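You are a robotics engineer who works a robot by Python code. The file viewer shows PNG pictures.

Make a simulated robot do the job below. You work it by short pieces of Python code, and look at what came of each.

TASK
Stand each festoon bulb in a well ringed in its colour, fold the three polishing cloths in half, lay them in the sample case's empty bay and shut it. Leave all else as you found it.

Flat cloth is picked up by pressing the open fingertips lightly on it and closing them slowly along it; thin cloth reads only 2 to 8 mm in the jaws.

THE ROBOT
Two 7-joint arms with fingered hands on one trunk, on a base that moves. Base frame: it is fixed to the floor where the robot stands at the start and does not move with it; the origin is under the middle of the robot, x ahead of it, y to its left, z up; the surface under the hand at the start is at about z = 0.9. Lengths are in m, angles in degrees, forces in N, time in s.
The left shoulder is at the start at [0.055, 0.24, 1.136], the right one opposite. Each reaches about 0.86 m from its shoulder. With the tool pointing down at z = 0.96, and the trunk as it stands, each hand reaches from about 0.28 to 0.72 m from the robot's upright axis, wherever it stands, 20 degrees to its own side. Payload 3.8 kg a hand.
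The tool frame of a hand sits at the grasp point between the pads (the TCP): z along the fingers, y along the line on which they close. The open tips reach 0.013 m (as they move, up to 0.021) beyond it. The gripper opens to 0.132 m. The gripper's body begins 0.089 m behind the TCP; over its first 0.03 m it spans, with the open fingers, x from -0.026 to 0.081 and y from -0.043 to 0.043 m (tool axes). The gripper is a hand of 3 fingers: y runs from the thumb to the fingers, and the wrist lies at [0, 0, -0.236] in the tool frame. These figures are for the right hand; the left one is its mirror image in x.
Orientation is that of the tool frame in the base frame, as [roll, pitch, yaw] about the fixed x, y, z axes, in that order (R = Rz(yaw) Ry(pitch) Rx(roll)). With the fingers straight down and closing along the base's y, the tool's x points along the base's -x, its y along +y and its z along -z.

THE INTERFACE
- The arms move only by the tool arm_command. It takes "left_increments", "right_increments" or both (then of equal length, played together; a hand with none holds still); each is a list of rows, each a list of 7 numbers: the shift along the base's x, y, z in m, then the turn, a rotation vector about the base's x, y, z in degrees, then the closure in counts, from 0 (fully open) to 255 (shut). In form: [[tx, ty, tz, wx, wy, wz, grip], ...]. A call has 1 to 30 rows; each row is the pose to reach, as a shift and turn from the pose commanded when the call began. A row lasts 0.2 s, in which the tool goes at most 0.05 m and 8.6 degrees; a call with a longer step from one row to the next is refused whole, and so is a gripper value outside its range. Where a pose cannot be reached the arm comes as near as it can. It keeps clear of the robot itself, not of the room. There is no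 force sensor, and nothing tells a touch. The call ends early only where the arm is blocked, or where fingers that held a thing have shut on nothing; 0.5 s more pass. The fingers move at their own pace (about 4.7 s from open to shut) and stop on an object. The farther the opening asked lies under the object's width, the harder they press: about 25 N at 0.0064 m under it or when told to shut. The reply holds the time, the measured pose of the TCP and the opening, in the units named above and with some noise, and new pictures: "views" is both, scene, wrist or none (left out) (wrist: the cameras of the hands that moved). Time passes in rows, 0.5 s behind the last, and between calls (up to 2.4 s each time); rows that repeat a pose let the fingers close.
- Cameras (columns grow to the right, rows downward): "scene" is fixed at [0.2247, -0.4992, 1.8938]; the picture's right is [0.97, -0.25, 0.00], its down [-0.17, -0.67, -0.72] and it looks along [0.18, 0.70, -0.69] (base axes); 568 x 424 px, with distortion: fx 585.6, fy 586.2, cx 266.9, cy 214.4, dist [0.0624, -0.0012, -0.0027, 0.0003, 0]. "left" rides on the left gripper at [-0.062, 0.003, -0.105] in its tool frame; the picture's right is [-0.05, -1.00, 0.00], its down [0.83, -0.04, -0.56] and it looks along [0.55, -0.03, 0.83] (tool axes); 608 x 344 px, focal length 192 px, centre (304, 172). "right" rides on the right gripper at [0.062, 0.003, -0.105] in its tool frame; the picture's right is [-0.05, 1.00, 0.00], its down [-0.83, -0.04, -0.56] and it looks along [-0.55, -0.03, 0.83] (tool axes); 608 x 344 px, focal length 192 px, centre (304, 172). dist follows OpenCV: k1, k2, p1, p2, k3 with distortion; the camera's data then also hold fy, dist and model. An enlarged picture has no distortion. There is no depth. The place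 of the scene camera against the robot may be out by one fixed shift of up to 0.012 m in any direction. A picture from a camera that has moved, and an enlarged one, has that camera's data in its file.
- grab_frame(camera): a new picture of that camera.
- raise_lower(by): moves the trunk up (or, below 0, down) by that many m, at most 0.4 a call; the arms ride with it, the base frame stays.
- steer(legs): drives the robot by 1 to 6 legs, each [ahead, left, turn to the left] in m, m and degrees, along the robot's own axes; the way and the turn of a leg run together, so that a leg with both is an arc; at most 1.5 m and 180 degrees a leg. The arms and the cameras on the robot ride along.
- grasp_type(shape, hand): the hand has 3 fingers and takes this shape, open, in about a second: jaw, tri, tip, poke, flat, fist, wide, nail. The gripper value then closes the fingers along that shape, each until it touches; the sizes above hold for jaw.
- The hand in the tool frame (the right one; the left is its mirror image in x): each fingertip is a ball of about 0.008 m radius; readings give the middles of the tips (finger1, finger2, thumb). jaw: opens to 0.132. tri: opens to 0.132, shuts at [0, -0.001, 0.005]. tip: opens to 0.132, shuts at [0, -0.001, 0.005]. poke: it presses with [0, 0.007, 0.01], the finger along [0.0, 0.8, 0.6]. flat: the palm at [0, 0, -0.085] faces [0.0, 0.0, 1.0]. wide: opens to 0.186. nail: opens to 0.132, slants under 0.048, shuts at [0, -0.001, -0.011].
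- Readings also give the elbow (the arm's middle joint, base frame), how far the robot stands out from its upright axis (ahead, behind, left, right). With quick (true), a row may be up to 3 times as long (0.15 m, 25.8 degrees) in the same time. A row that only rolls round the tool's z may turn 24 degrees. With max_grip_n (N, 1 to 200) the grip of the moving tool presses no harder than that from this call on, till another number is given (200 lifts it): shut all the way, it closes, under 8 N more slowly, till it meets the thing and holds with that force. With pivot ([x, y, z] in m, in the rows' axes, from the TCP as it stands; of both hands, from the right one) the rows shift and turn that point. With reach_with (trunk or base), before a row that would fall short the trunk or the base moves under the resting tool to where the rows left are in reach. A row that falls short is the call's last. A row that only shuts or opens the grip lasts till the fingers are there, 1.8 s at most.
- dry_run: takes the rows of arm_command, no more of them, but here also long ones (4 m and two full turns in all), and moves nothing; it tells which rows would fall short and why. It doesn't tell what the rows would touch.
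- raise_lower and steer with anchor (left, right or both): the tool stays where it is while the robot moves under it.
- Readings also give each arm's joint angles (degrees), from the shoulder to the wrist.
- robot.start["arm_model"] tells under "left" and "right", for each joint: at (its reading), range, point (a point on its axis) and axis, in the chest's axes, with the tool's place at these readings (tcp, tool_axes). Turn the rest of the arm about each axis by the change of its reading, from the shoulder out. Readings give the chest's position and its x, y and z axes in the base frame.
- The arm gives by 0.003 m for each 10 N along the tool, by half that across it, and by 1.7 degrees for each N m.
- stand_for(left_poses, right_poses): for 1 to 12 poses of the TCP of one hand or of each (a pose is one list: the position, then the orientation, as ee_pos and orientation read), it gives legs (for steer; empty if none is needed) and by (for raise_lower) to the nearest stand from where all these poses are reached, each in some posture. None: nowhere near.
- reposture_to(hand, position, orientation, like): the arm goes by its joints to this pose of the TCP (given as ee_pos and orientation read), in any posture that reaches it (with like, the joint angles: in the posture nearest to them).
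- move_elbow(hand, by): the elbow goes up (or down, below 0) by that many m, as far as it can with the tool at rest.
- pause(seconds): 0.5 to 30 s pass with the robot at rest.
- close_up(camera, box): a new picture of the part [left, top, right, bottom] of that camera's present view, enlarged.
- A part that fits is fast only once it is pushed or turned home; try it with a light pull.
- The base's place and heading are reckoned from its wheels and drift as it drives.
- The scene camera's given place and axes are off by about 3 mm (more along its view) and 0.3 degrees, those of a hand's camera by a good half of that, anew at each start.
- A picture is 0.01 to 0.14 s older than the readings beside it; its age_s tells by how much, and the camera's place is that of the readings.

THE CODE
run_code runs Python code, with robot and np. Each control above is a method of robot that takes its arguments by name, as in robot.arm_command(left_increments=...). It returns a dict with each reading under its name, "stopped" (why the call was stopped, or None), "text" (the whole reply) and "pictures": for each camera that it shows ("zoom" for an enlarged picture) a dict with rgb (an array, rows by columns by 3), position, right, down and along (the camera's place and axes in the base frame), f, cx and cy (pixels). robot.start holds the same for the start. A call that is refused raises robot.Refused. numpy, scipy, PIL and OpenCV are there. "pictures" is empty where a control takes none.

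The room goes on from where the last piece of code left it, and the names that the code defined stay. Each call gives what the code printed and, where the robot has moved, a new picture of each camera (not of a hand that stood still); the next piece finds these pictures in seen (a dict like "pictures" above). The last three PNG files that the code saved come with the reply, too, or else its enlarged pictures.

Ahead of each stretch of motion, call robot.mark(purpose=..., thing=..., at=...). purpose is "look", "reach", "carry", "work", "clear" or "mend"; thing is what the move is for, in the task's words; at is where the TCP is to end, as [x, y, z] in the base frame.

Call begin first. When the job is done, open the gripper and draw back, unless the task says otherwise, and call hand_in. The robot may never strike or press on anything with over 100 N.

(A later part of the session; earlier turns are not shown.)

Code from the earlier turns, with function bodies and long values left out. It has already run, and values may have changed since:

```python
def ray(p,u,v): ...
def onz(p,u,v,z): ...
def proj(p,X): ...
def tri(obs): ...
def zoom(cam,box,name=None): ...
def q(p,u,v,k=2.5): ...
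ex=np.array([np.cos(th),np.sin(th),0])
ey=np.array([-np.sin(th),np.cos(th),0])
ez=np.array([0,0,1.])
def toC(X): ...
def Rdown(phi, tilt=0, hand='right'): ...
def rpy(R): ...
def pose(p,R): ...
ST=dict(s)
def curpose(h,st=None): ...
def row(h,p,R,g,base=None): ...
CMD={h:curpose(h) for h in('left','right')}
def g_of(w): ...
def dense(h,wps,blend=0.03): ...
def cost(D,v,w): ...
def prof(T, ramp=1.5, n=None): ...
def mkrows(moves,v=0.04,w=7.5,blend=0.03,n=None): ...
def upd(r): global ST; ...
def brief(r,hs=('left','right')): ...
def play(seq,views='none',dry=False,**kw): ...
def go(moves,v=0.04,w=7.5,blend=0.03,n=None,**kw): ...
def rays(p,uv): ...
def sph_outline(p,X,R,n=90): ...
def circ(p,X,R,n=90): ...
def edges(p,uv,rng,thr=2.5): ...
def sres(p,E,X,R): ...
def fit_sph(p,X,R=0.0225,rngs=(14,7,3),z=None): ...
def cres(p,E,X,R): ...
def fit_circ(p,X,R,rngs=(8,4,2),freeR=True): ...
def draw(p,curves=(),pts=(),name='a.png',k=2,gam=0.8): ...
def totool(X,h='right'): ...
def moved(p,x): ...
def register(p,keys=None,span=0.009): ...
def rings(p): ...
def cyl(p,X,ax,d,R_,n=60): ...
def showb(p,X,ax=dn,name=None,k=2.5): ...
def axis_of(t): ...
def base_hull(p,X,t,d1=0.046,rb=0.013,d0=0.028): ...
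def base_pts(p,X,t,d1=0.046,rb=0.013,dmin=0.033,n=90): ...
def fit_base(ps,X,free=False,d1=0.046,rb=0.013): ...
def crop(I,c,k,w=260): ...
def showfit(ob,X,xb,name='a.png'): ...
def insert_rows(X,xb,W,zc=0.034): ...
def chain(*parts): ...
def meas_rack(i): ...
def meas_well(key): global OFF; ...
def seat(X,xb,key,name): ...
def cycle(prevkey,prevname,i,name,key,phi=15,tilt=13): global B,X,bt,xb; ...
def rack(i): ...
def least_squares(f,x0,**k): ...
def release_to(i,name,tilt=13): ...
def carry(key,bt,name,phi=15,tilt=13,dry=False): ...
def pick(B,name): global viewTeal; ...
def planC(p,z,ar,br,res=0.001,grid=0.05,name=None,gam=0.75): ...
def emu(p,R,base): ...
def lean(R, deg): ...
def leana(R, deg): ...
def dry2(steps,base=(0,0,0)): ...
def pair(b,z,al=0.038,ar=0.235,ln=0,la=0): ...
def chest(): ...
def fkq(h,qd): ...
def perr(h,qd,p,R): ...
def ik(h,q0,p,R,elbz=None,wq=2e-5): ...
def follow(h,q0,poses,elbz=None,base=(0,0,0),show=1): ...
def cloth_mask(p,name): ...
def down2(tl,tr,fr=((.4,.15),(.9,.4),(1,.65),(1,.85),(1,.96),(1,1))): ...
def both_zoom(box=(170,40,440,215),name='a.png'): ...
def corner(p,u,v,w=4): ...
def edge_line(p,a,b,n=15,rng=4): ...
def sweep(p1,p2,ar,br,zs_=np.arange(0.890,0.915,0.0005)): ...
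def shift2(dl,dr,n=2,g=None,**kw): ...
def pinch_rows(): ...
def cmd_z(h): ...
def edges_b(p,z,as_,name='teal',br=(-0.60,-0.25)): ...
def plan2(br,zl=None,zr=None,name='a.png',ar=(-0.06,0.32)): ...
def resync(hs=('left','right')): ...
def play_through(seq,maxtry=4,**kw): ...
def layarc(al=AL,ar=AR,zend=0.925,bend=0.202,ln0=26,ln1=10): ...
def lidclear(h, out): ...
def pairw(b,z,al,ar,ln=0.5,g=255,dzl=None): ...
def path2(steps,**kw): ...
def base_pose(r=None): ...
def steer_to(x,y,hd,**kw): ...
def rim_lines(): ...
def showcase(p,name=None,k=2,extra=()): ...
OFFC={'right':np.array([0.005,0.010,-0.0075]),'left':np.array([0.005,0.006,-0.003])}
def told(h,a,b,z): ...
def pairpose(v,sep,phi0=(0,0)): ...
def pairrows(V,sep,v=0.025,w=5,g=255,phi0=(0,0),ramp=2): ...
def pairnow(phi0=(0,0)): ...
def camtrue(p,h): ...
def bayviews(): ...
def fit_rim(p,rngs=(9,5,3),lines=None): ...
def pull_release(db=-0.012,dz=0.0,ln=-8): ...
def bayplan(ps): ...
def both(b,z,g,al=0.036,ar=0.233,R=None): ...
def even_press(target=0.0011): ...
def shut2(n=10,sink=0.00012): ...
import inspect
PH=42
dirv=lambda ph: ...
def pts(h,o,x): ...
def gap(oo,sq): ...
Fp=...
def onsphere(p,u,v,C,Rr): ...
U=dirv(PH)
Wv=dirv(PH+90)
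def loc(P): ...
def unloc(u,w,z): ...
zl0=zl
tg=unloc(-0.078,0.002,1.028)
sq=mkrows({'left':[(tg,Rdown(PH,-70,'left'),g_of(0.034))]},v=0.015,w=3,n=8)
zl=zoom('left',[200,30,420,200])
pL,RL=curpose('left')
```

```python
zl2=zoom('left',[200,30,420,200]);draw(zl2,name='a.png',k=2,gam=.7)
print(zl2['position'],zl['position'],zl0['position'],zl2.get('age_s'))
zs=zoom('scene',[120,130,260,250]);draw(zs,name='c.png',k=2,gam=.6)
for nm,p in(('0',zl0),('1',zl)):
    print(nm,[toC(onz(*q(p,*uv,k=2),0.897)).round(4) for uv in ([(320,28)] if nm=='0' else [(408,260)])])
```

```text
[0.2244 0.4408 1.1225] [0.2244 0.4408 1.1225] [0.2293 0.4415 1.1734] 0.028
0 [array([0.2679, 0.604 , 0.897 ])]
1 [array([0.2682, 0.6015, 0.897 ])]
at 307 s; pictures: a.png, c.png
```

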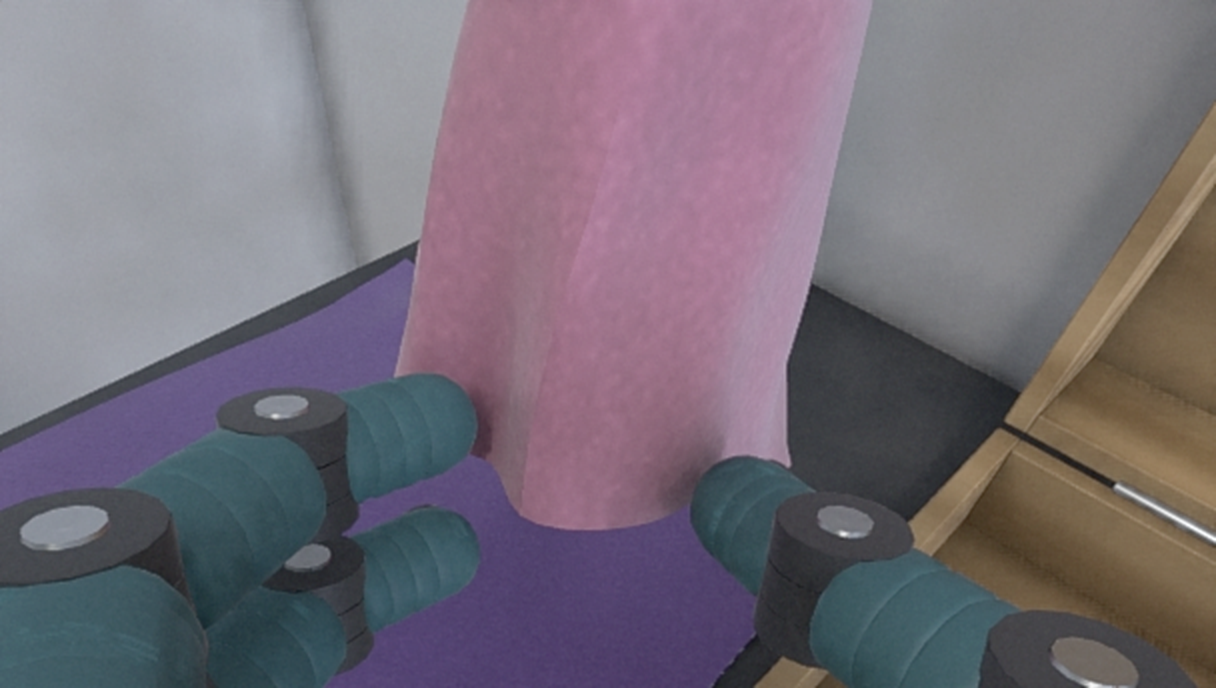

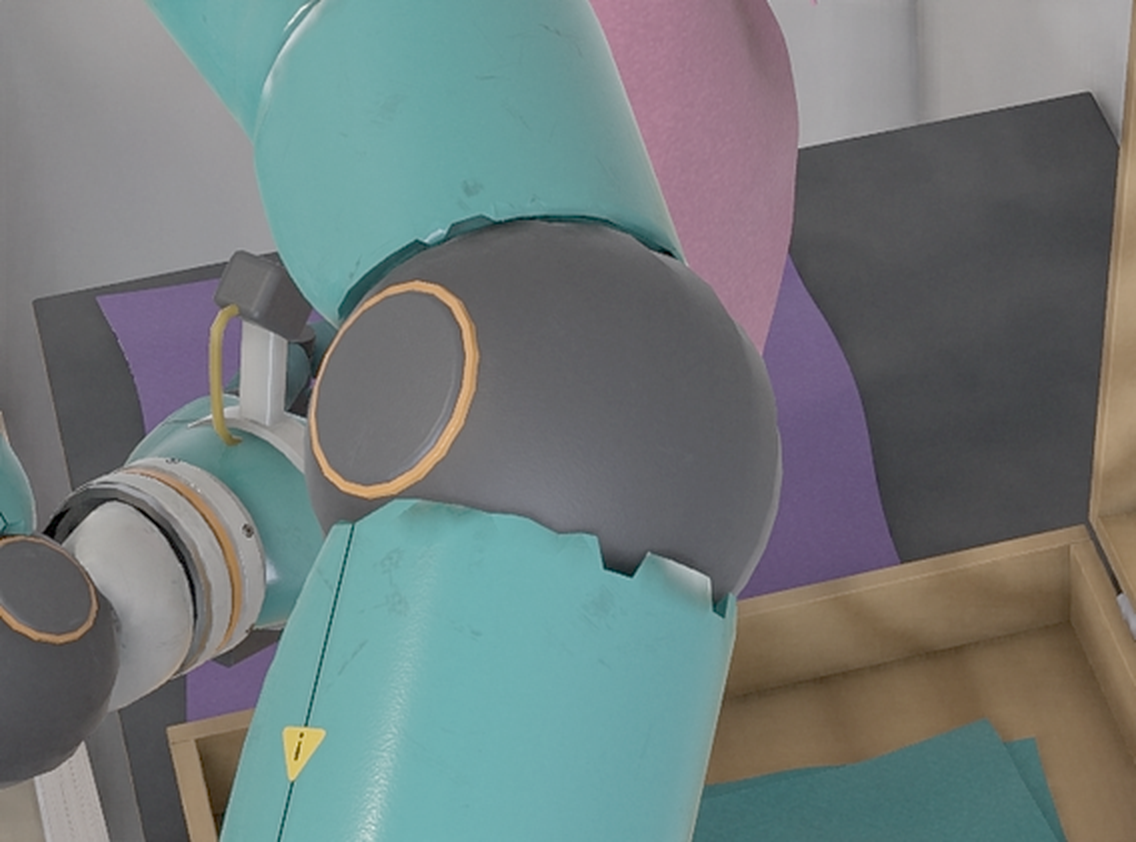

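```python
sq=mkrows({'left':[(unloc(-0.05,0.001,1.021),Rdown(PH,-70,'left'),g_of(0.034)),(unloc(-0.015,0.001,1.019),Rdown(PH,-70,'left'),g_of(0.034))]},v=0.01,w=3)
print(len(sq['left']))
r=play_through(sq,maxtry=1)
zl=zoom('left',[200,30,420,200]);draw(zl,name='a.png',k=2,gam=.7)
```

```text
8
left t 308.8 [0.3248 0.5364 1.0189] err mm [-0.4 -0.1 -0.1] deg 0.2 w 0.0339 q [116.1, 66.8, -106.4, 131.7, -159.4, 88.3, 28.7] elb [-0.0122, 0.5731, 1.238]
at 309 s; pictures: scene, left, a.png
```

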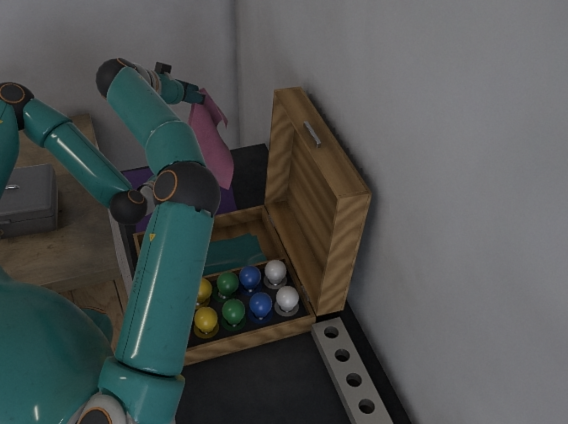

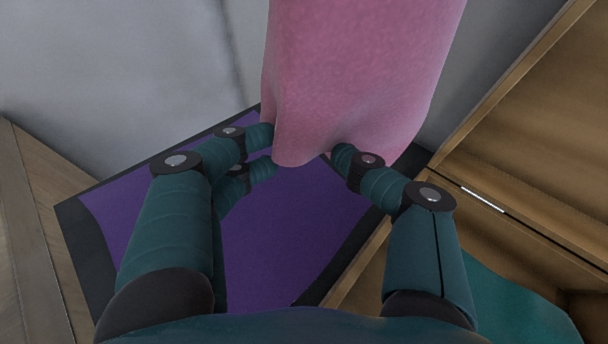

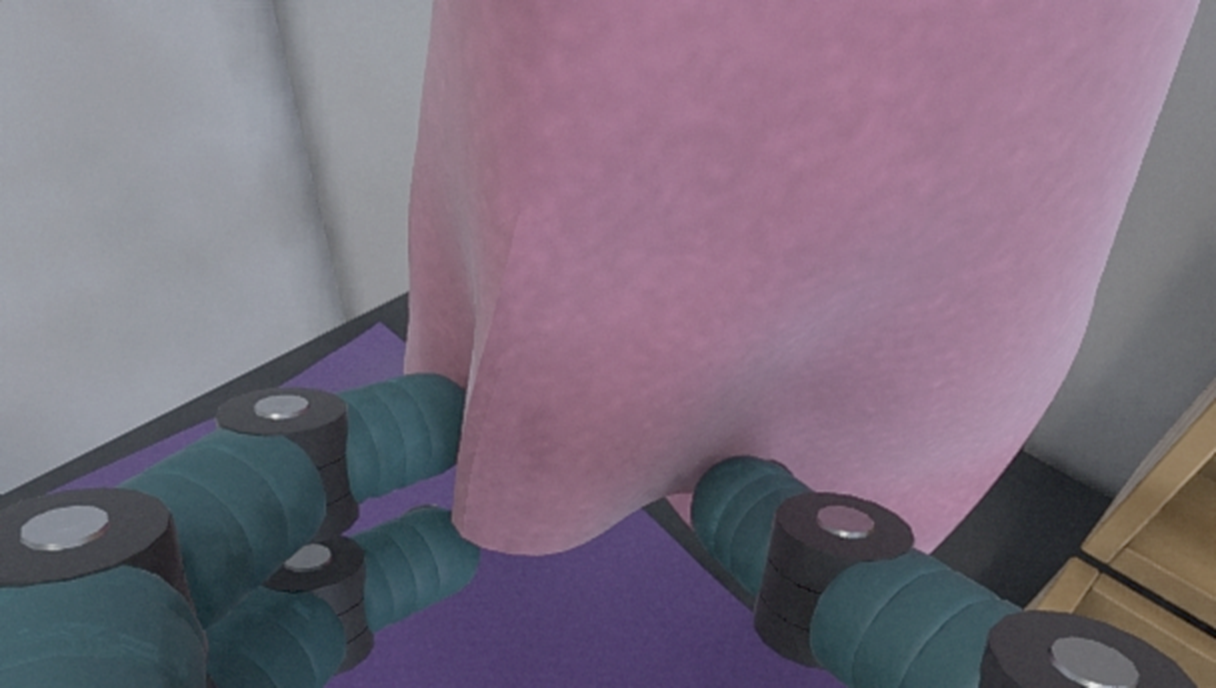

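```python
zs=zoom('scene',[160,80,280,200]);draw(zs,name='c.png',k=2,gam=.6)
fl=robot.grab_frame(camera='left')['pictures']['left'];draw(fl,name='b.png',k=2,gam=.7)
pL,RL=curpose('left');print([loc(pL+RL@np.array(f)) for f in ST['left_fingertips']])
for uv in[(455,525),(480,548),(530,555),(590,540),(660,498),(690,492),(932,550)]:
    print(uv,[loc(onsphere(*q(zl,*uv,k=2),Fp,L)) for L in(0.21,0.22,0.23)])
```

```text
[array([-0.0057,  0.0265,  1.0285]), array([-0.0142,  0.0259,  1.0057]), array([-0.0116, -0.0249,  1.0182])]
(455, 525) [array([-0.0132,  0.022 ,  1.0184]), array([-0.0048,  0.0238,  1.0081]), array([0.0034, 0.0256, 0.9983])]
(480, 548) [array([-0.0175,  0.0177,  1.0183]), array([-0.0094,  0.0191,  1.0078]), array([-0.0015,  0.0204,  0.9977])]
(530, 555) [array([-0.0181,  0.0099,  1.0178]), array([-0.01  ,  0.0104,  1.0073]), array([-0.0021,  0.011 ,  0.9971])]
(590, 540) [array([-1.4100e-02,  6.0000e-04,  1.0173e+00]), array([-5.8000e-03,  1.0000e-04,  1.0069e+00]), array([ 2.300e-03, -3.000e-04,  9.968e-01])]
(660, 498) [array([-0.0044, -0.011 ,  1.0171]), array([ 0.0046, -0.0126,  1.0072]), array([ 0.0132, -0.0142,  0.9976])]
(690, 492) [array([-0.003 , -0.0161,  1.0174]), array([ 0.006 , -0.0182,  1.0076]), array([ 0.0147, -0.0203,  0.9982])]
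(932, 550) [array([-0.0185, -0.0507,  1.0239]), array([-0.0108, -0.0566,  1.0145]), array([-0.0034, -0.0622,  1.0054])]
at 309 s; pictures: c.png, b.png
```

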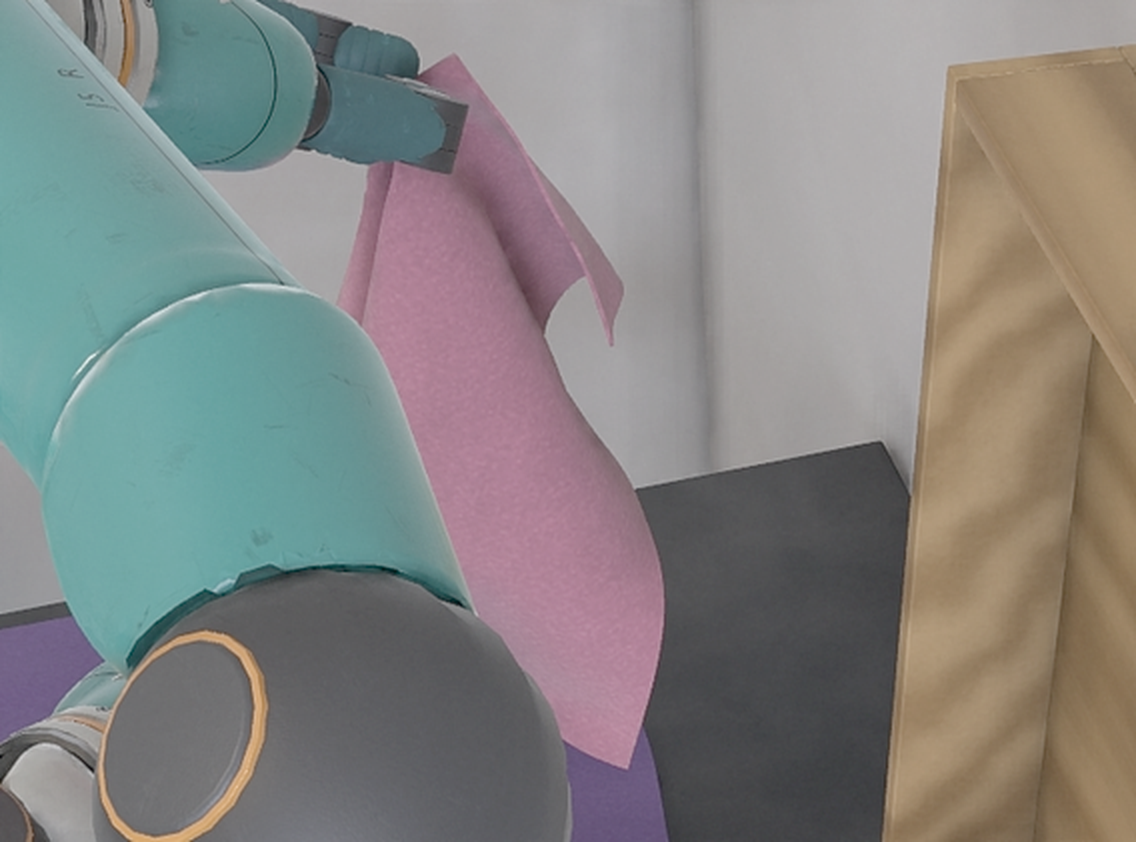

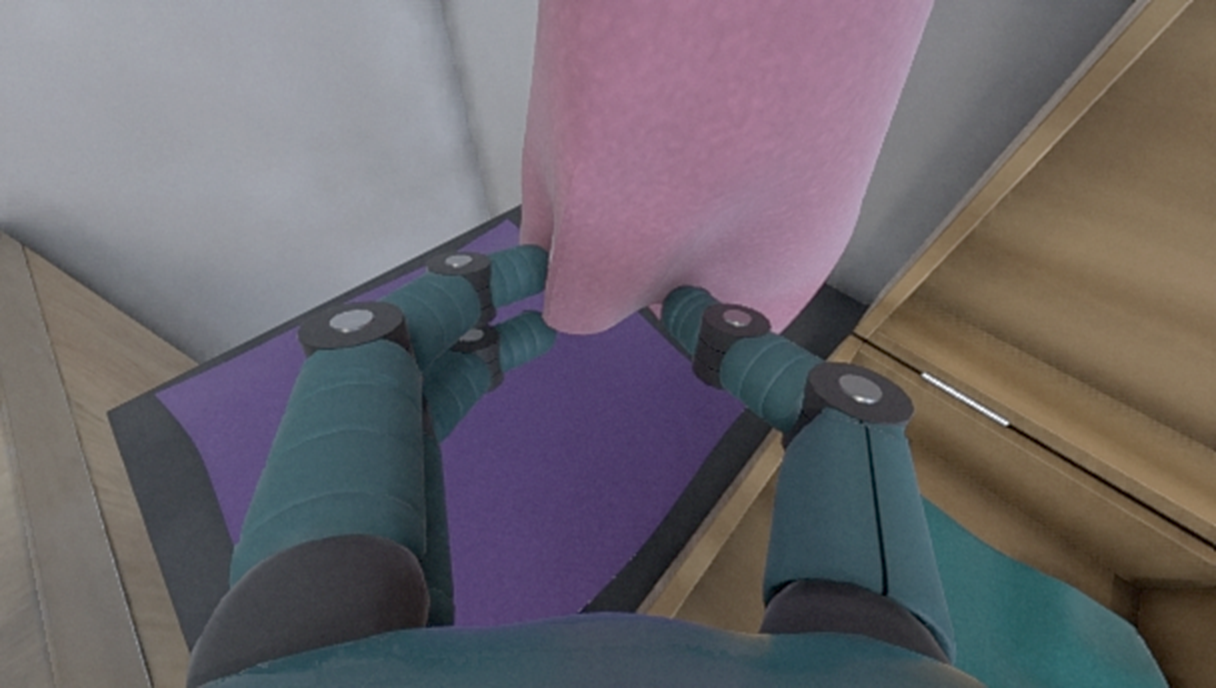

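```python
oL=ex*OFFC['left'][0]+ey*OFFC['left'][1]+ez*OFFC['left'][2]
o_,d_=ray(*q(zs,627,768,k=2));P_=[]
for z in np.arange(1.03,0.96,-0.01):
    X=o_+d_*(z-o_[2])/d_[2]-oL;P_.append(X);print(loc(X),round(np.linalg.norm(X-Fp),3),((proj(zl,X[None])[0]+.5)*2).round())
draw(zl,pts=[proj(zl,np.array(P_))],name='a.png',k=2,gam=.7)
o2,d2=ray(*q(zs,566,741,k=2))
for z in (1.02,1.01,1.0,0.99): X=o2+d2*(z-o2[2])/d2[2]-oL;print(loc(X),((proj(zl,X[None])[0]+.5)*2).round())
```

```text
[-0.0321 -0.0976  1.031 ] 0.221 [1322.  613.]
[-0.0228 -0.0911  1.021 ] 0.226 [1194.  596.]
[-0.0136 -0.0846  1.011 ] 0.232 [1092.  583.]
[-0.0043 -0.0781  1.001 ] 0.239 [1009.  572.]
[ 0.0049 -0.0716  0.991 ] 0.246 [939. 564.]
[ 0.0142 -0.0651  0.981 ] 0.255 [881. 556.]
[ 0.0234 -0.0586  0.971 ] 0.263 [831. 550.]
[ 0.0327 -0.0521  0.961 ] 0.273 [787. 544.]
[-0.0217 -0.0672  1.021 ] [1037.  583.]
[-0.0124 -0.0604  1.011 ] [949. 571.]
[-0.0031 -0.0536  1.001 ] [877. 562.]
[ 0.0061 -0.0469  0.991 ] [818. 554.]
at 309 s; pictures: a.png
```

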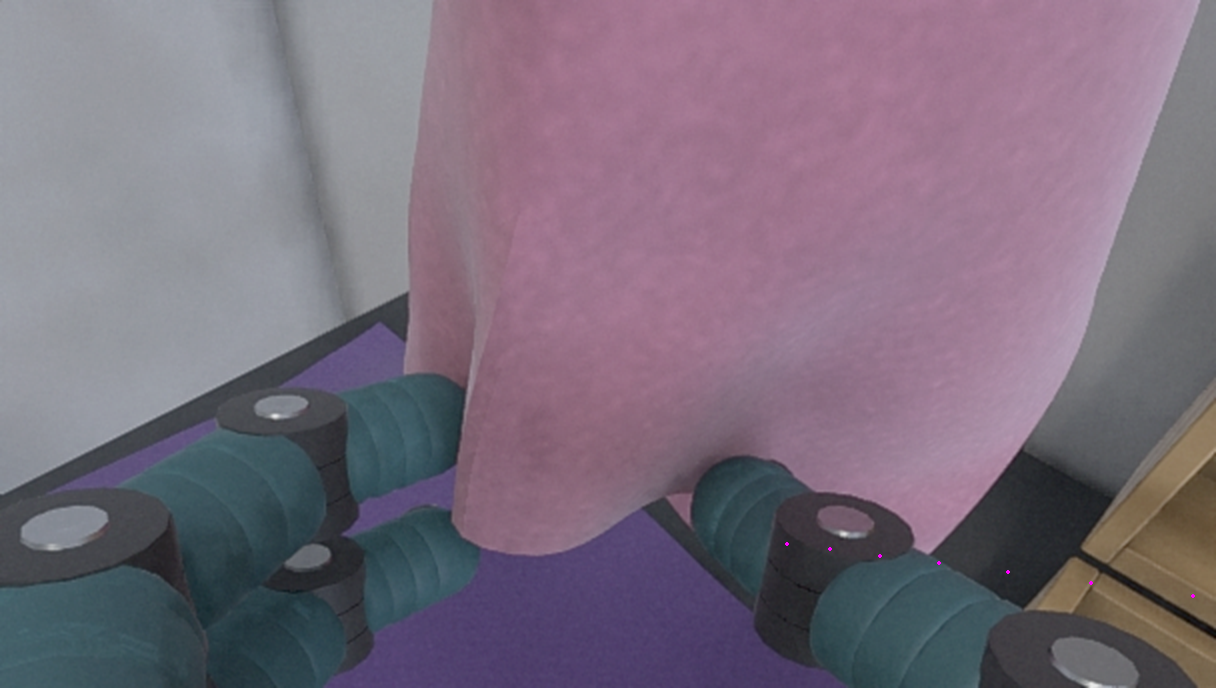

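```python
z1=zoom('left',[300,110,420,190]);draw(z1,name='a.png',k=2,gam=.7)
z2=zoom('scene',[195,140,255,200]);draw(z2,name='c.png',k=2,gam=.6)
z3=zoom('right',[220,0,380,160]);draw(z3,name='b.png',k=2,gam=.6)
for uv in[(660,495),(700,545),(750,602)]:
    print(uv,[loc(onsphere(*q(zl,*uv,k=2),Fp,L)) for L in(0.23,0.24,0.25)])
```

```text
(660, 495) [array([ 0.014 , -0.0142,  0.9977]), array([ 0.0225, -0.0158,  0.9884]), array([ 0.0307, -0.0173,  0.9793])]
(700, 545) [array([ 0.0015, -0.0214,  0.9978]), array([ 0.0092, -0.0236,  0.9881]), array([ 0.0168, -0.0258,  0.9787])]
(750, 602) [array([-0.0122, -0.0293,  0.999 ]), array([-0.0053, -0.0323,  0.989 ]), array([ 0.0015, -0.0352,  0.9793])]
at 309 s; pictures: a.png, c.png, b.png
```

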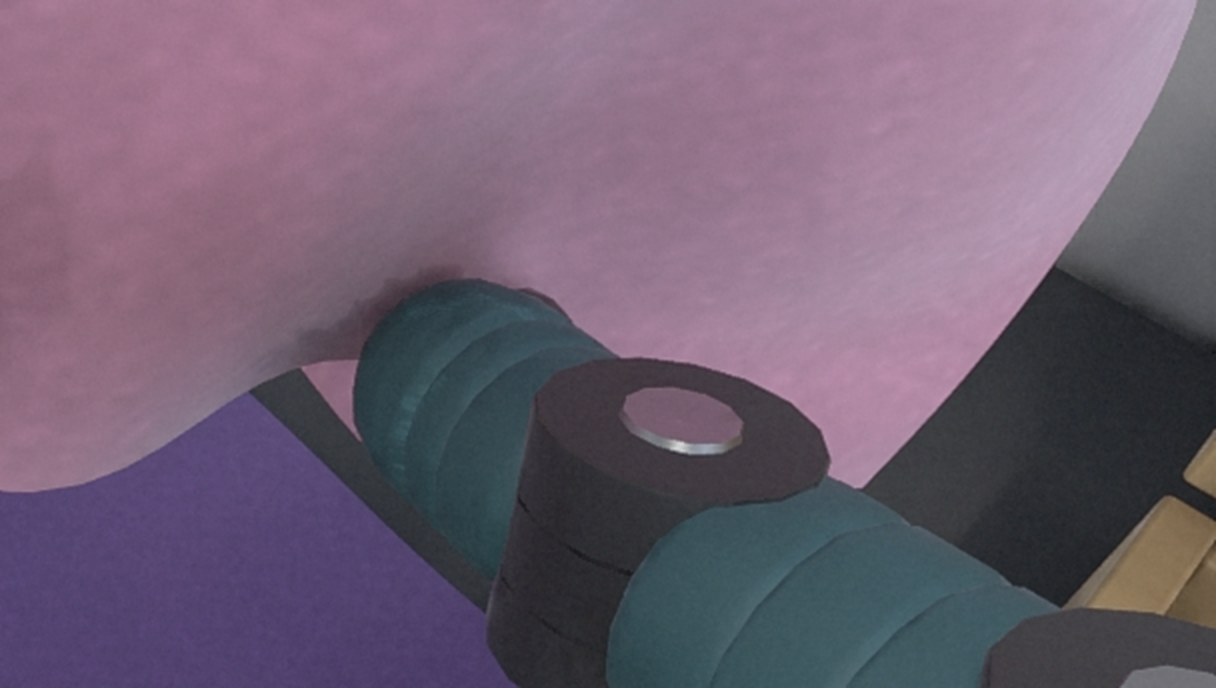

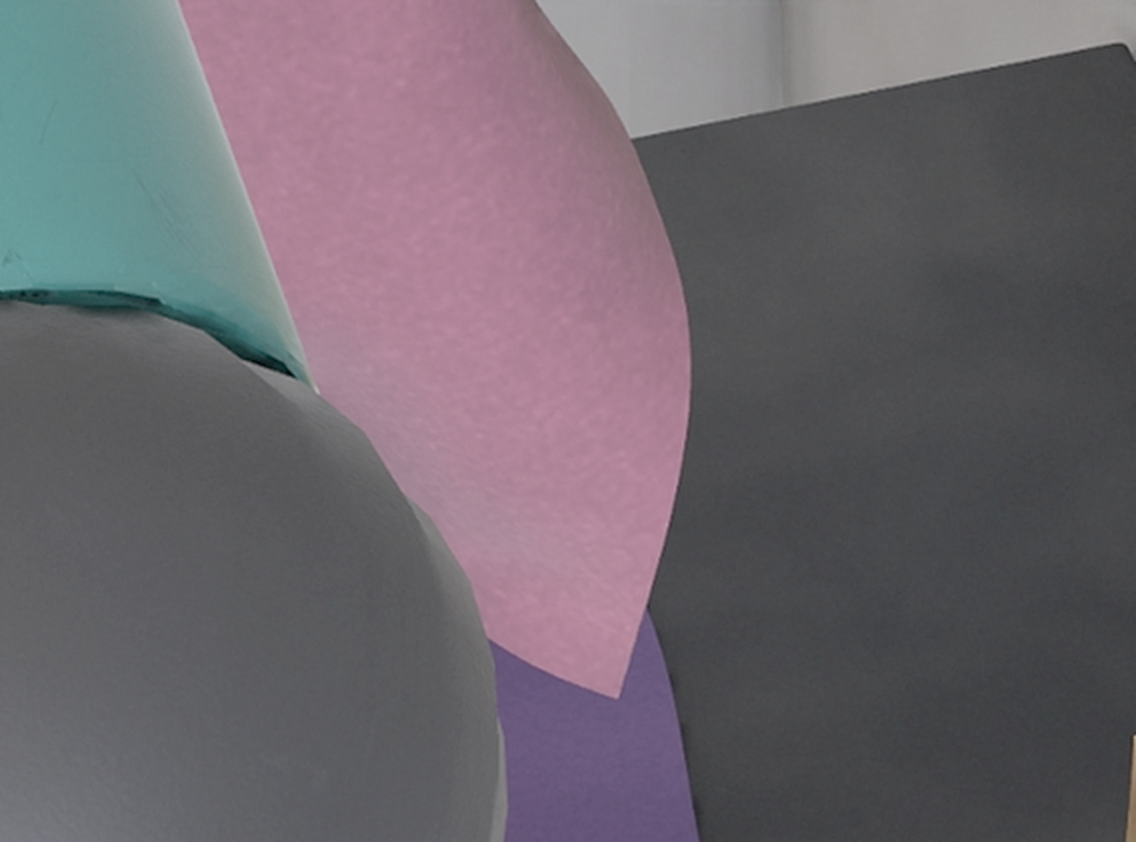

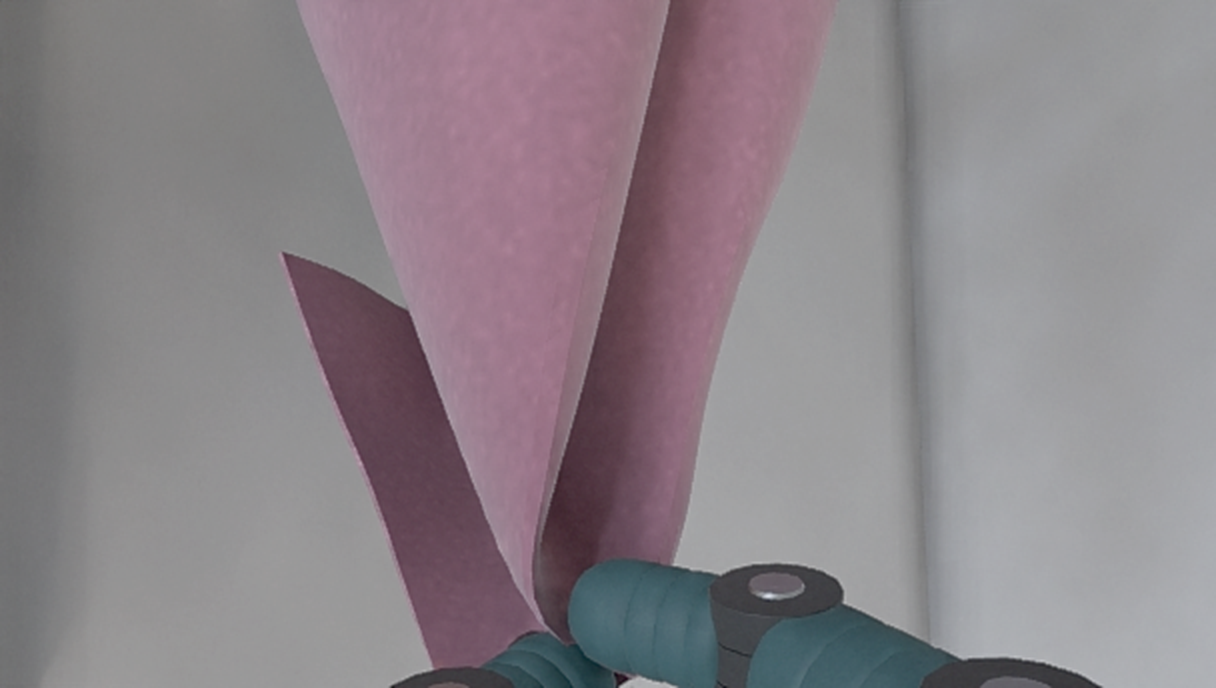

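```python
PL=-12
g34=g_of(0.036)
wl=[(unloc(-0.085,0.005,1.026),Rdown(32,-70,'left'),g34),(unloc(-0.11,0.05,1.042),Rdown(8,-68,'left'),g34),(unloc(-0.092,0.082,1.05),Rdown(PL,-66,'left'),g34)]
sq=mkrows({'left':wl},v=0.02,w=6);print(len(sq['left']))
oo={'left':follow('left',ST['left_joint angles'],sq['left'],show=3)}
print([toC(o[1][5]).round(3) for o in oo['left'][::3]])
play(sq,dry=True);
```

```text
13
l 0 [0.32 0.53 1.02] [ 116.   67. -107.  133. -160.   88.   29.] elb [-0.02  0.57  1.24] err 0.0
l 3 [0.28 0.5  1.03] [ 149.   55. -147.  144. -164.   79.   58.] elb [0.01 0.5  1.36] err 0.0027
l 6 [0.24 0.5  1.04] [ 143.   97. -135.  144. -164.   45.   11.] elb [-0.19  0.57  1.28] err 0.0318
l 9 [0.22 0.52 1.04] [ 147.  117. -142.  142. -156.   20.  -20.] elb [-0.28  0.55  1.21] err 0.0
l 12 [0.21 0.54 1.05] [ 157.  122. -147.  129.  -66.   17. -116.] elb [-0.29  0.55  1.19] err 0.0
[array([-0.006,  0.242,  1.101]), array([-0.066,  0.235,  1.107]), array([-0.108,  0.322,  1.149]), array([-0.158,  0.377,  1.136]), array([-0.157,  0.446,  1.146])]
13 rows: left hand would fall short: row 4, 5, 6, 7, 8, 9, 10, 11, 12, 13 (row 4: joint 4, 5 at its end (1 is at the shoulder); short by 0.005 m and 1.0 degrees; another posture of the arm reaches the last pose; with reach_with the robot looks for a place from which the rows are in reach)
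left fingertips at the last pose, as now bent (base frame): [[0.227, 0.562, 1.058], [0.217, 0.563, 1.037], [0.213, 0.512, 1.048]]
at 309 s; pictures: scene
```

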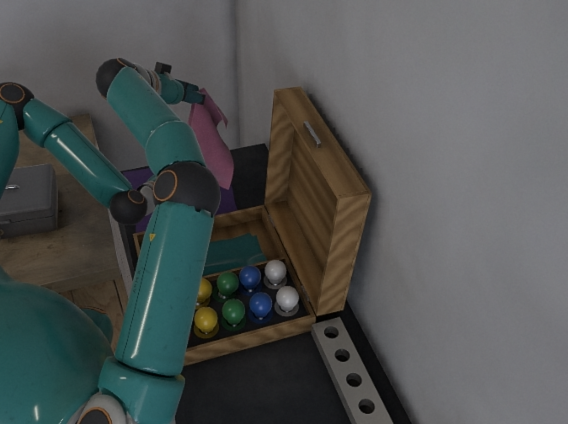

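```python
PR=92
dF=U*0.055+Wv*0.024
wr=[(CMD['right'][0]+U*0.035+Wv*0.004,Rdown(PH+8,55,'right'),255),(CMD['right'][0]+dF,Rdown(PR,55,'right'),255)]
wl=[(unloc(-0.045,0.001,1.022),Rdown(PH,-70,'left'),g34),(unloc(-0.055,0.0,1.043),Rdown(PH,-68,'left'),g34)]
sq=mkrows({'left':wl,'right':wr},v=0.012,w=4);print(len(sq['left']))
oo={h:follow(h,ST[h+'_joint angles'],sq[h],show=4) for h in sq}
print(lidclear('right',oo['right']),min(gap(oo,sq)))
play(sq,dry=True);
```

```text
15
l 0 [0.32 0.54 1.02] [ 116.   67. -106.  132. -159.   89.   29.] elb [-0.01  0.57  1.24] err 0.0
l 4 [0.31 0.52 1.02] [ 116.   66. -106.  135. -159.   91.   30.] elb [-0.01  0.57  1.24] err 0.0
l 8 [0.3  0.51 1.03] [ 117.   67. -106.  137. -158.   94.   30.] elb [-0.01  0.57  1.24] err 0.0
l 12 [0.3  0.51 1.04] [ 119.   68. -104.  139. -153.   94.   29.] elb [-0.02  0.57  1.25] err 0.0
l 14 [0.3  0.51 1.04] [ 120.   68. -104.  139. -152.   94.   29.] elb [-0.02  0.57  1.26] err 0.0
r 0 [0.34 0.55 1.23] [148.  15. -92.  61.  81. -66. -18.] elb [0.27 0.11 1.35] err 0.0
r 4 [0.36 0.57 1.23] [142.  17. -88.  56.  84. -57. -36.] elb [0.29 0.12 1.33] err 0.0
r 8 [0.36 0.58 1.23] [136.  20. -81.  55.  91. -50. -59.] elb [0.32 0.11 1.3 ] err 0.0
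r 12 [0.36 0.6  1.23] [130.  17. -69.  42. 103. -52. -91.] elb [0.33 0.12 1.27] err 0.0
r 14 [0.36 0.6  1.23] [ 130.   14.  -65.   35.  107.  -55. -103.] elb [0.32 0.13 1.27] err 0.0
0.167 0.127
15 rows: every row is in reach
left fingertips at the last pose, as now bent (base frame): [[0.287, 0.532, 1.052], [0.28, 0.525, 1.03], [0.319, 0.492, 1.041]]
right fingertips at the last pose, as now bent (base frame): [[0.357, 0.593, 1.22], [0.356, 0.609, 1.238], [0.367, 0.601, 1.23]]
at 309 s; pictures: scene
```

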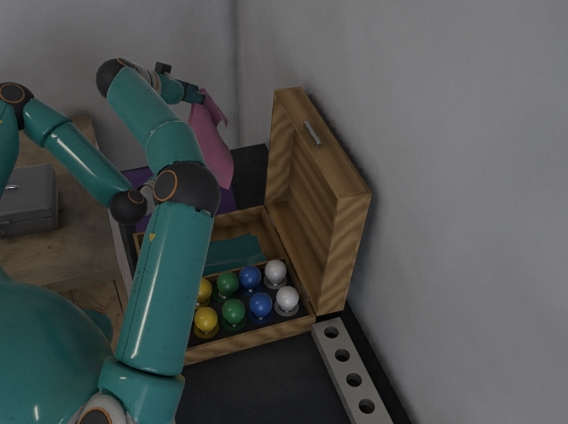

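```python
robot.mark(purpose='mend',thing='pink polishing cloth',at=wr[-1][0].tolist())
for h in sq: sq[h]=sq[h]+[sq[h][-1]]*2
r=play_through(sq,maxtry=1)
oR=ex*OFFC['right'][0]+ey*OFFC['right'][1]+ez*OFFC['right'][2]
Fp=curpose('right')[0]+oR-oL
zl=zoom('left',[200,30,420,200]);draw(zl,name='a.png',k=2,gam=.7)
zs=zoom('scene',[160,70,290,200]);draw(zs,name='c.png',k=2,gam=.6)
```

```text
left t 312.6 [0.2976 0.508  1.0428] err mm [-0.2  0.7 -0.2] deg 0.3 w 0.0354 q [120.1, 68.1, -104.0, 139.2, -152.6, 93.5, 28.7] elb [-0.019, 0.5701, 1.2559]
right t 312.6 [0.3565 0.599  1.2311] err mm [0.2 0.1 0.1] deg 0.2 w 0.0044 q [129.8, 14.0, -65.0, 34.3, 107.0, -55.4, -103.2] elb [0.3168, 0.1309, 1.2661]
at 313 s; pictures: scene, right, left, a.png, c.png
```

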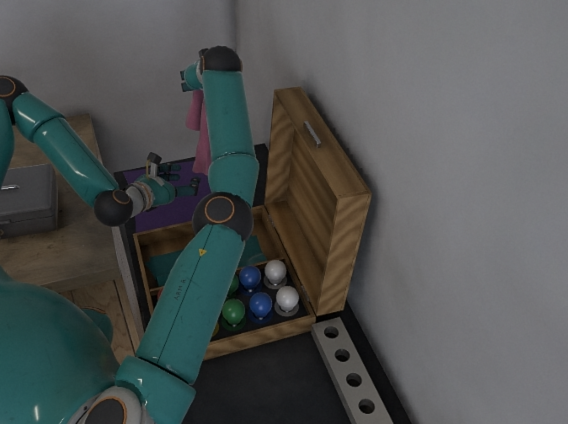

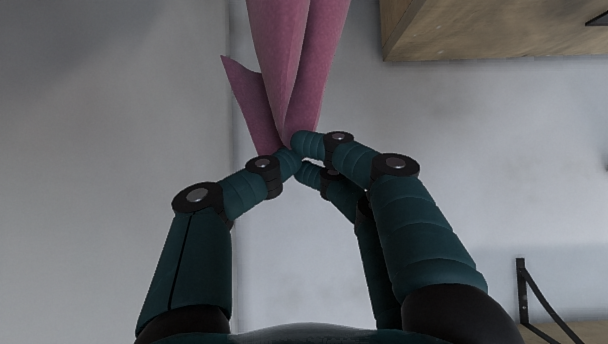

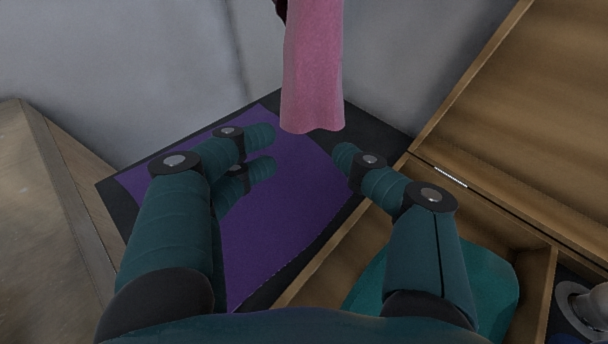

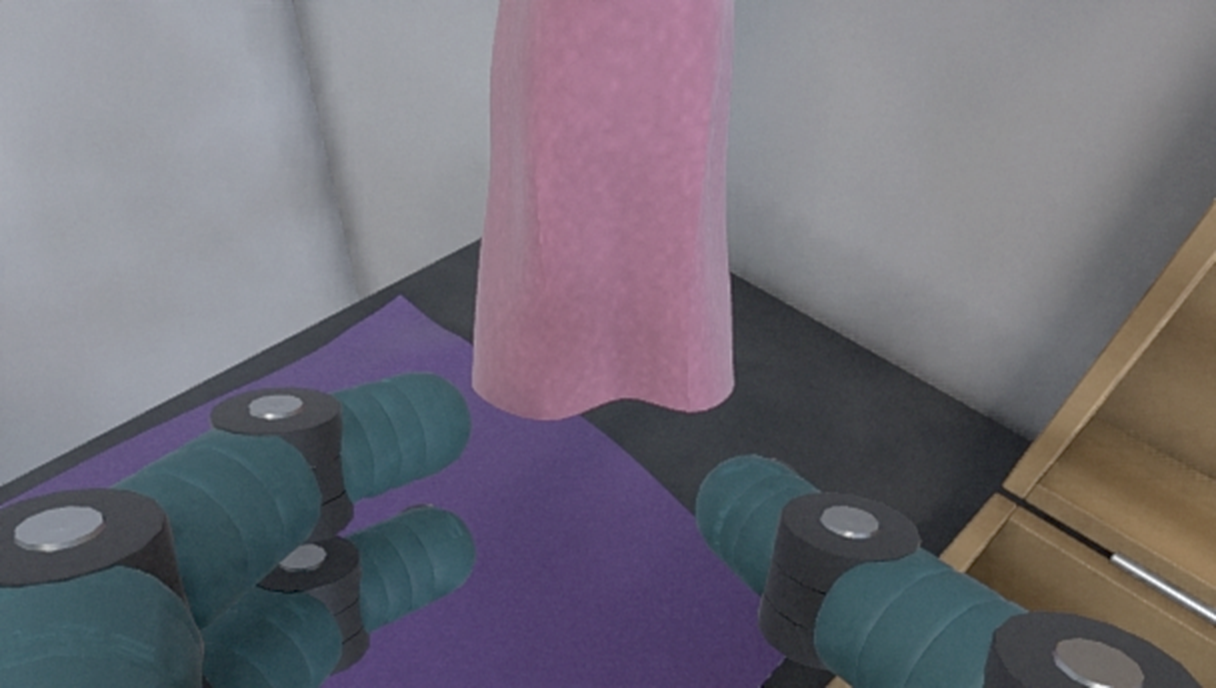

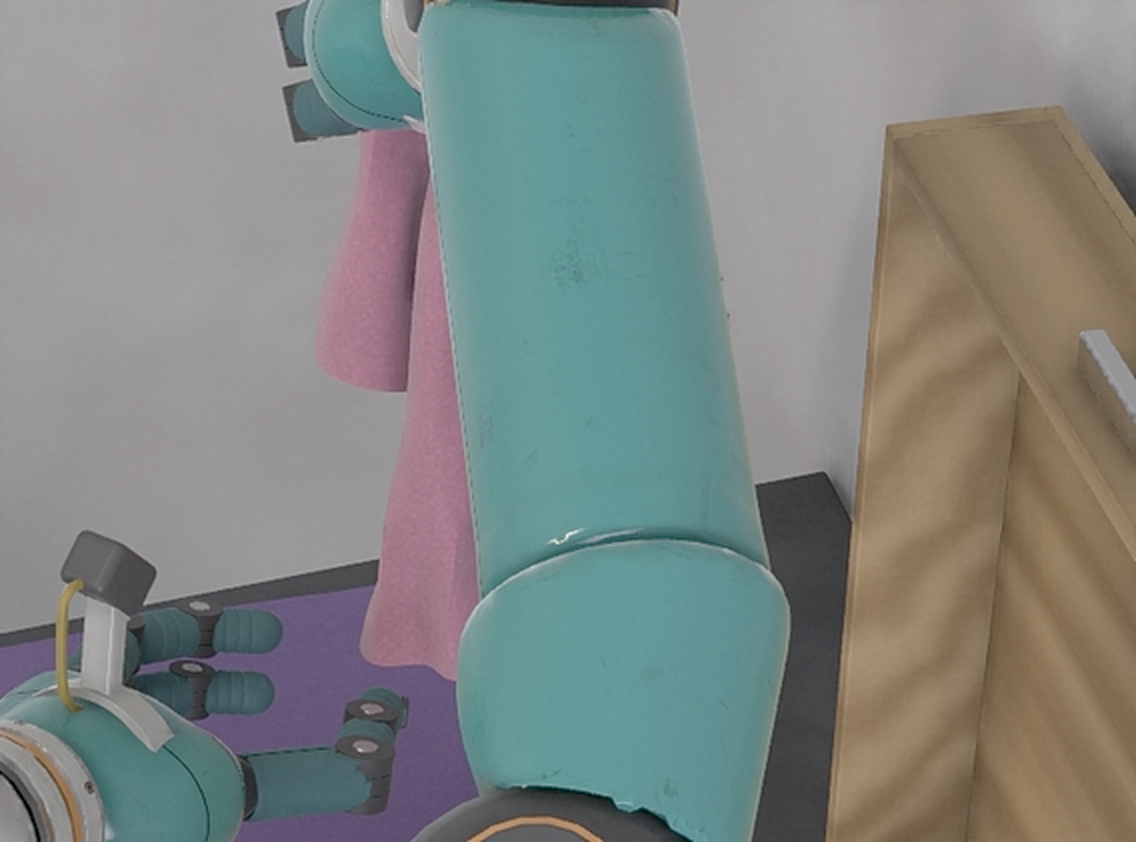

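```python
zs2=dict(zs);zs2['position']=np.array(zs['position'])-oL
for a_,b_ in[((510,412),(363,657)),((545,419),(385,666)),((625,399),(425,663)),((680,410),(455,680))]:
    t=tri([q(zl,*a_,k=2),q(zs2,*b_,k=2)]);print(loc(t[0]),t[1],round(np.linalg.norm(t[0]-Fp),4))
for uv in[(472,385),(500,408),(545,419),(590,410),(625,399),(690,411),(734,385)]:
    print(uv,loc(onsphere(*q(zl,*uv,k=2),Fp,0.215)))
pL,RL=curpose('left');print([loc(pL+RL@np.array(f)) for f in ST['left_fingertips']])
tips=np.array([pL+RL@np.array(f) for f in ST['left_fingertips']]);print((proj(zs2,tips)+.5)*2)
```

```text
[-0.0593 -0.0064  1.0173] [0.0022, 0.0022] 0.2171
[-0.0568 -0.0138  1.014 ] [0.0018, 0.0018] 0.22
[-0.0563 -0.0312  1.0214] [0.0011, 0.0011] 0.2146
[-0.0559 -0.0437  1.0186] [0.0011, 0.0011] 0.2193
(472, 385) [-0.0469  0.0034  1.0163]
(500, 408) [-0.0564 -0.0038  1.0187]
(545, 419) [-0.0609 -0.0139  1.0204]
(590, 410) [-0.0574 -0.0236  1.0202]
(625, 399) [-0.0533 -0.0313  1.0202]
(690, 411) [-0.0611 -0.0446  1.0248]
(734, 385) [-0.0524 -0.0547  1.0249]
[array([-0.0995,  0.0031,  1.0524]), array([-0.109 ,  0.0032,  1.0298]), array([-0.1054, -0.0494,  1.0413])]
[[266.40541619 629.33637919]
 [256.60262161 694.45373998]
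 [384.00375564 712.9133911 ]]
at 313 s; pictures: none, as the robot has not moved
```

```python
RLt=Rdown(PH-4,-70,'left')
robot.mark(purpose='mend',thing='pink polishing cloth',at=unloc(-0.028,-0.019,1.040).tolist())
sq=mkrows({'left':[(unloc(-0.072,-0.018,1.041),RLt,g34),(unloc(-0.028,-0.019,1.040),RLt,g34)]},v=0.012,w=3)
print(len(sq['left']))
r=play_through(sq,maxtry=1)
zl=zoom('left',[200,30,420,200]);draw(zl,name='a.png',k=2,gam=.7)
zs=zoom('scene',[160,110,250,200]);draw(zs,name='c.png',k=2,gam=.6)
```

```text
9
left t 315.5 [0.3521 0.5684 1.0394] err mm [-0.1 -0.4 -0.6] deg 0.1 w 0.0354 q [117.8, 71.3, -106.1, 125.5, -159.6, 75.4, 22.4] elb [-0.0358, 0.5781, 1.2471]
at 316 s; pictures: scene, left, a.png, c.png
```

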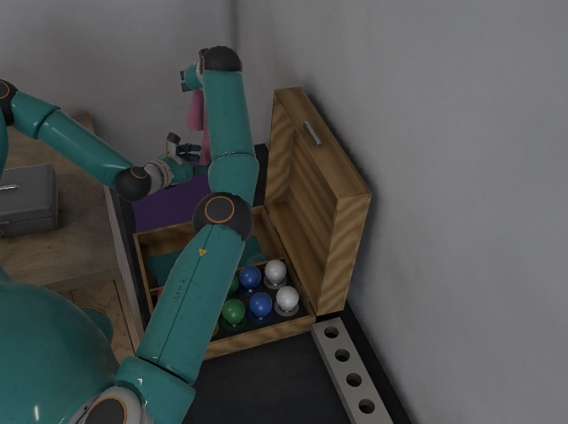

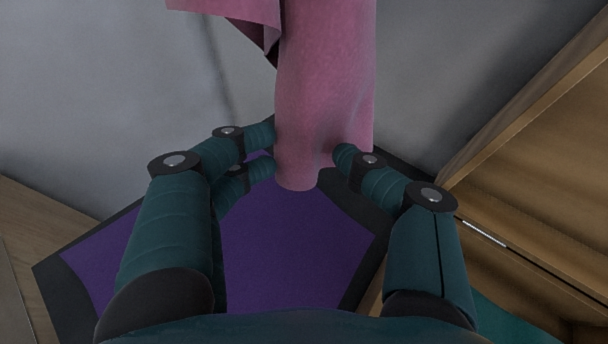

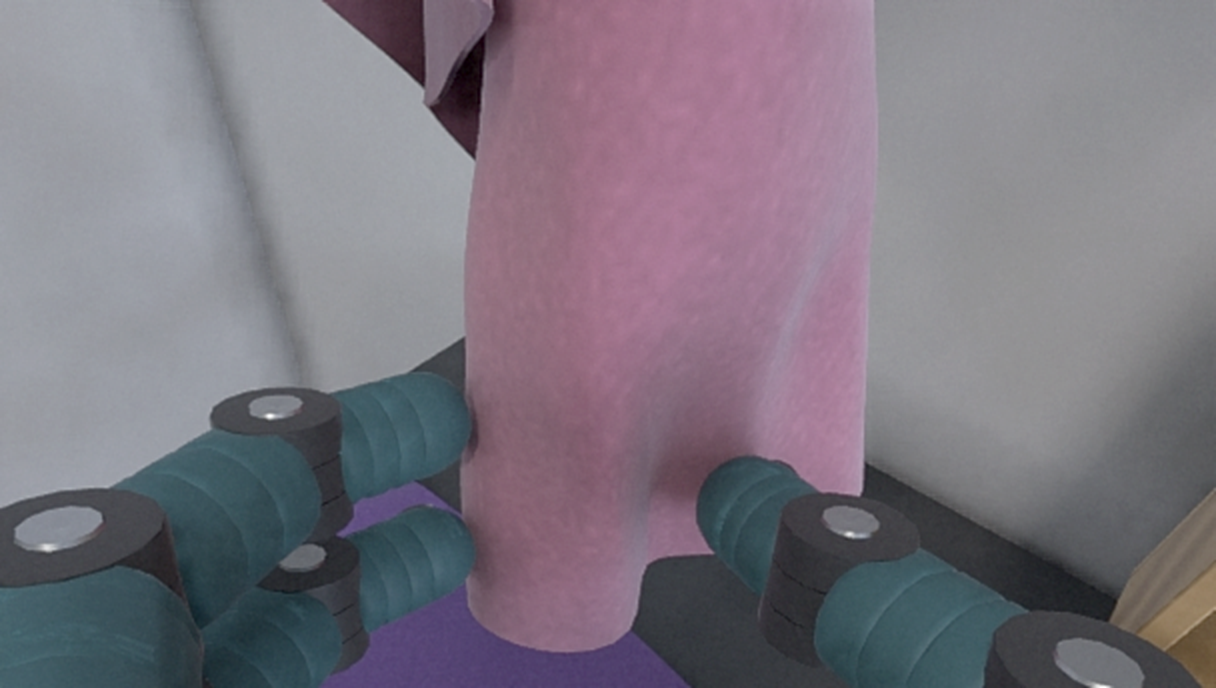

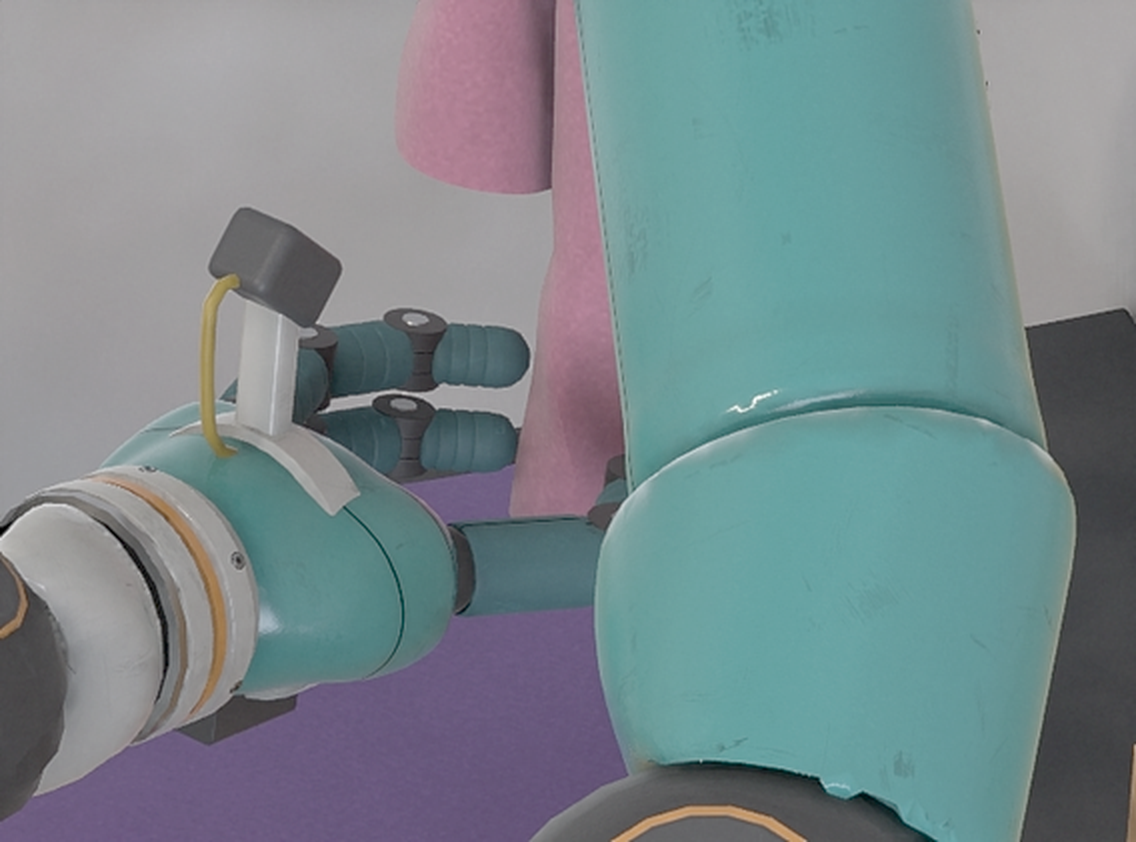

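```python
for uv in[(468,600),(510,642),(560,651),(620,635),(640,590),(650,562),(712,553)]:
    print(uv,loc(onsphere(*q(zl,*uv,k=2),Fp,0.215)))
pL,RL=curpose('left');tips=np.array([pL+RL@np.array(f) for f in ST['left_fingertips']]);print([loc(t) for t in tips])
zs2=dict(zs);zs2['position']=np.array(zs['position'])-oL
print((proj(zs2,tips)+.5)*2)
X=np.array([onsphere(*q(zl,*uv,k=2),Fp,0.215) for uv in[(468,600),(510,642),(560,651),(620,635)]]);print((proj(zs2,X)+.5)*2)
```

```text
(468, 600) [-0.0212  0.0014  1.0121]
(510, 642) [-0.0314 -0.0066  1.0135]
(560, 651) [-0.0339 -0.0154  1.0144]
(620, 635) [-0.0312 -0.0263  1.015 ]
(640, 590) [-0.021  -0.031   1.0144]
(650, 562) [-0.0143 -0.0336  1.0142]
(712, 553) [-0.0139 -0.0455  1.0164]
[array([-0.0167,  0.0058,  1.0492]), array([-0.0256,  0.0065,  1.0263]), array([-0.0259, -0.0462,  1.0381])]
[[509.90445354 358.92810969]
 [494.92758486 448.92189219]
 [665.52895271 479.19065252]]
[[526.11402079 489.71484151]
 [528.57197908 517.5857021 ]
 [551.60820904 531.80978355]
 [593.38059256 537.6802645 ]]
at 316 s; pictures: none, as the robot has not moved
```

```python
p0,R_=CMD['left']
seq={'left':[(p0+U*0.004+Wv*0.001,R_,g34),(p0+U*0.008+Wv*0.002,R_,g34)]+[(p0+U*min(0.008+0.0015*i,0.015)+Wv*0.002,R_,255) for i in range(1,10)]}
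r=play_through(seq,maxtry=2,max_grip_n=200)
print(r['left_fingertips'])
zl=zoom('left',[200,30,420,200]);draw(zl,name='a.png',k=2,gam=.7)
zs=zoom('scene',[160,110,250,200]);draw(zs,name='c.png',k=2,gam=.6)
```

```text
left t 318.3 [0.3613 0.5805 1.04  ] err mm [-0.  -0.4  0. ] deg 0.1 w 0.0 q [118.4, 71.0, -107.3, 122.5, -159.5, 72.5, 22.2] elb [-0.035, 0.577, 1.2488]
[[-0.0121, 0.003, 0.007], [0.012, 0.0043, 0.0065], [0.0004, -0.0082, 0.0057]]
at 319 s; pictures: scene, left, a.png, c.png
```

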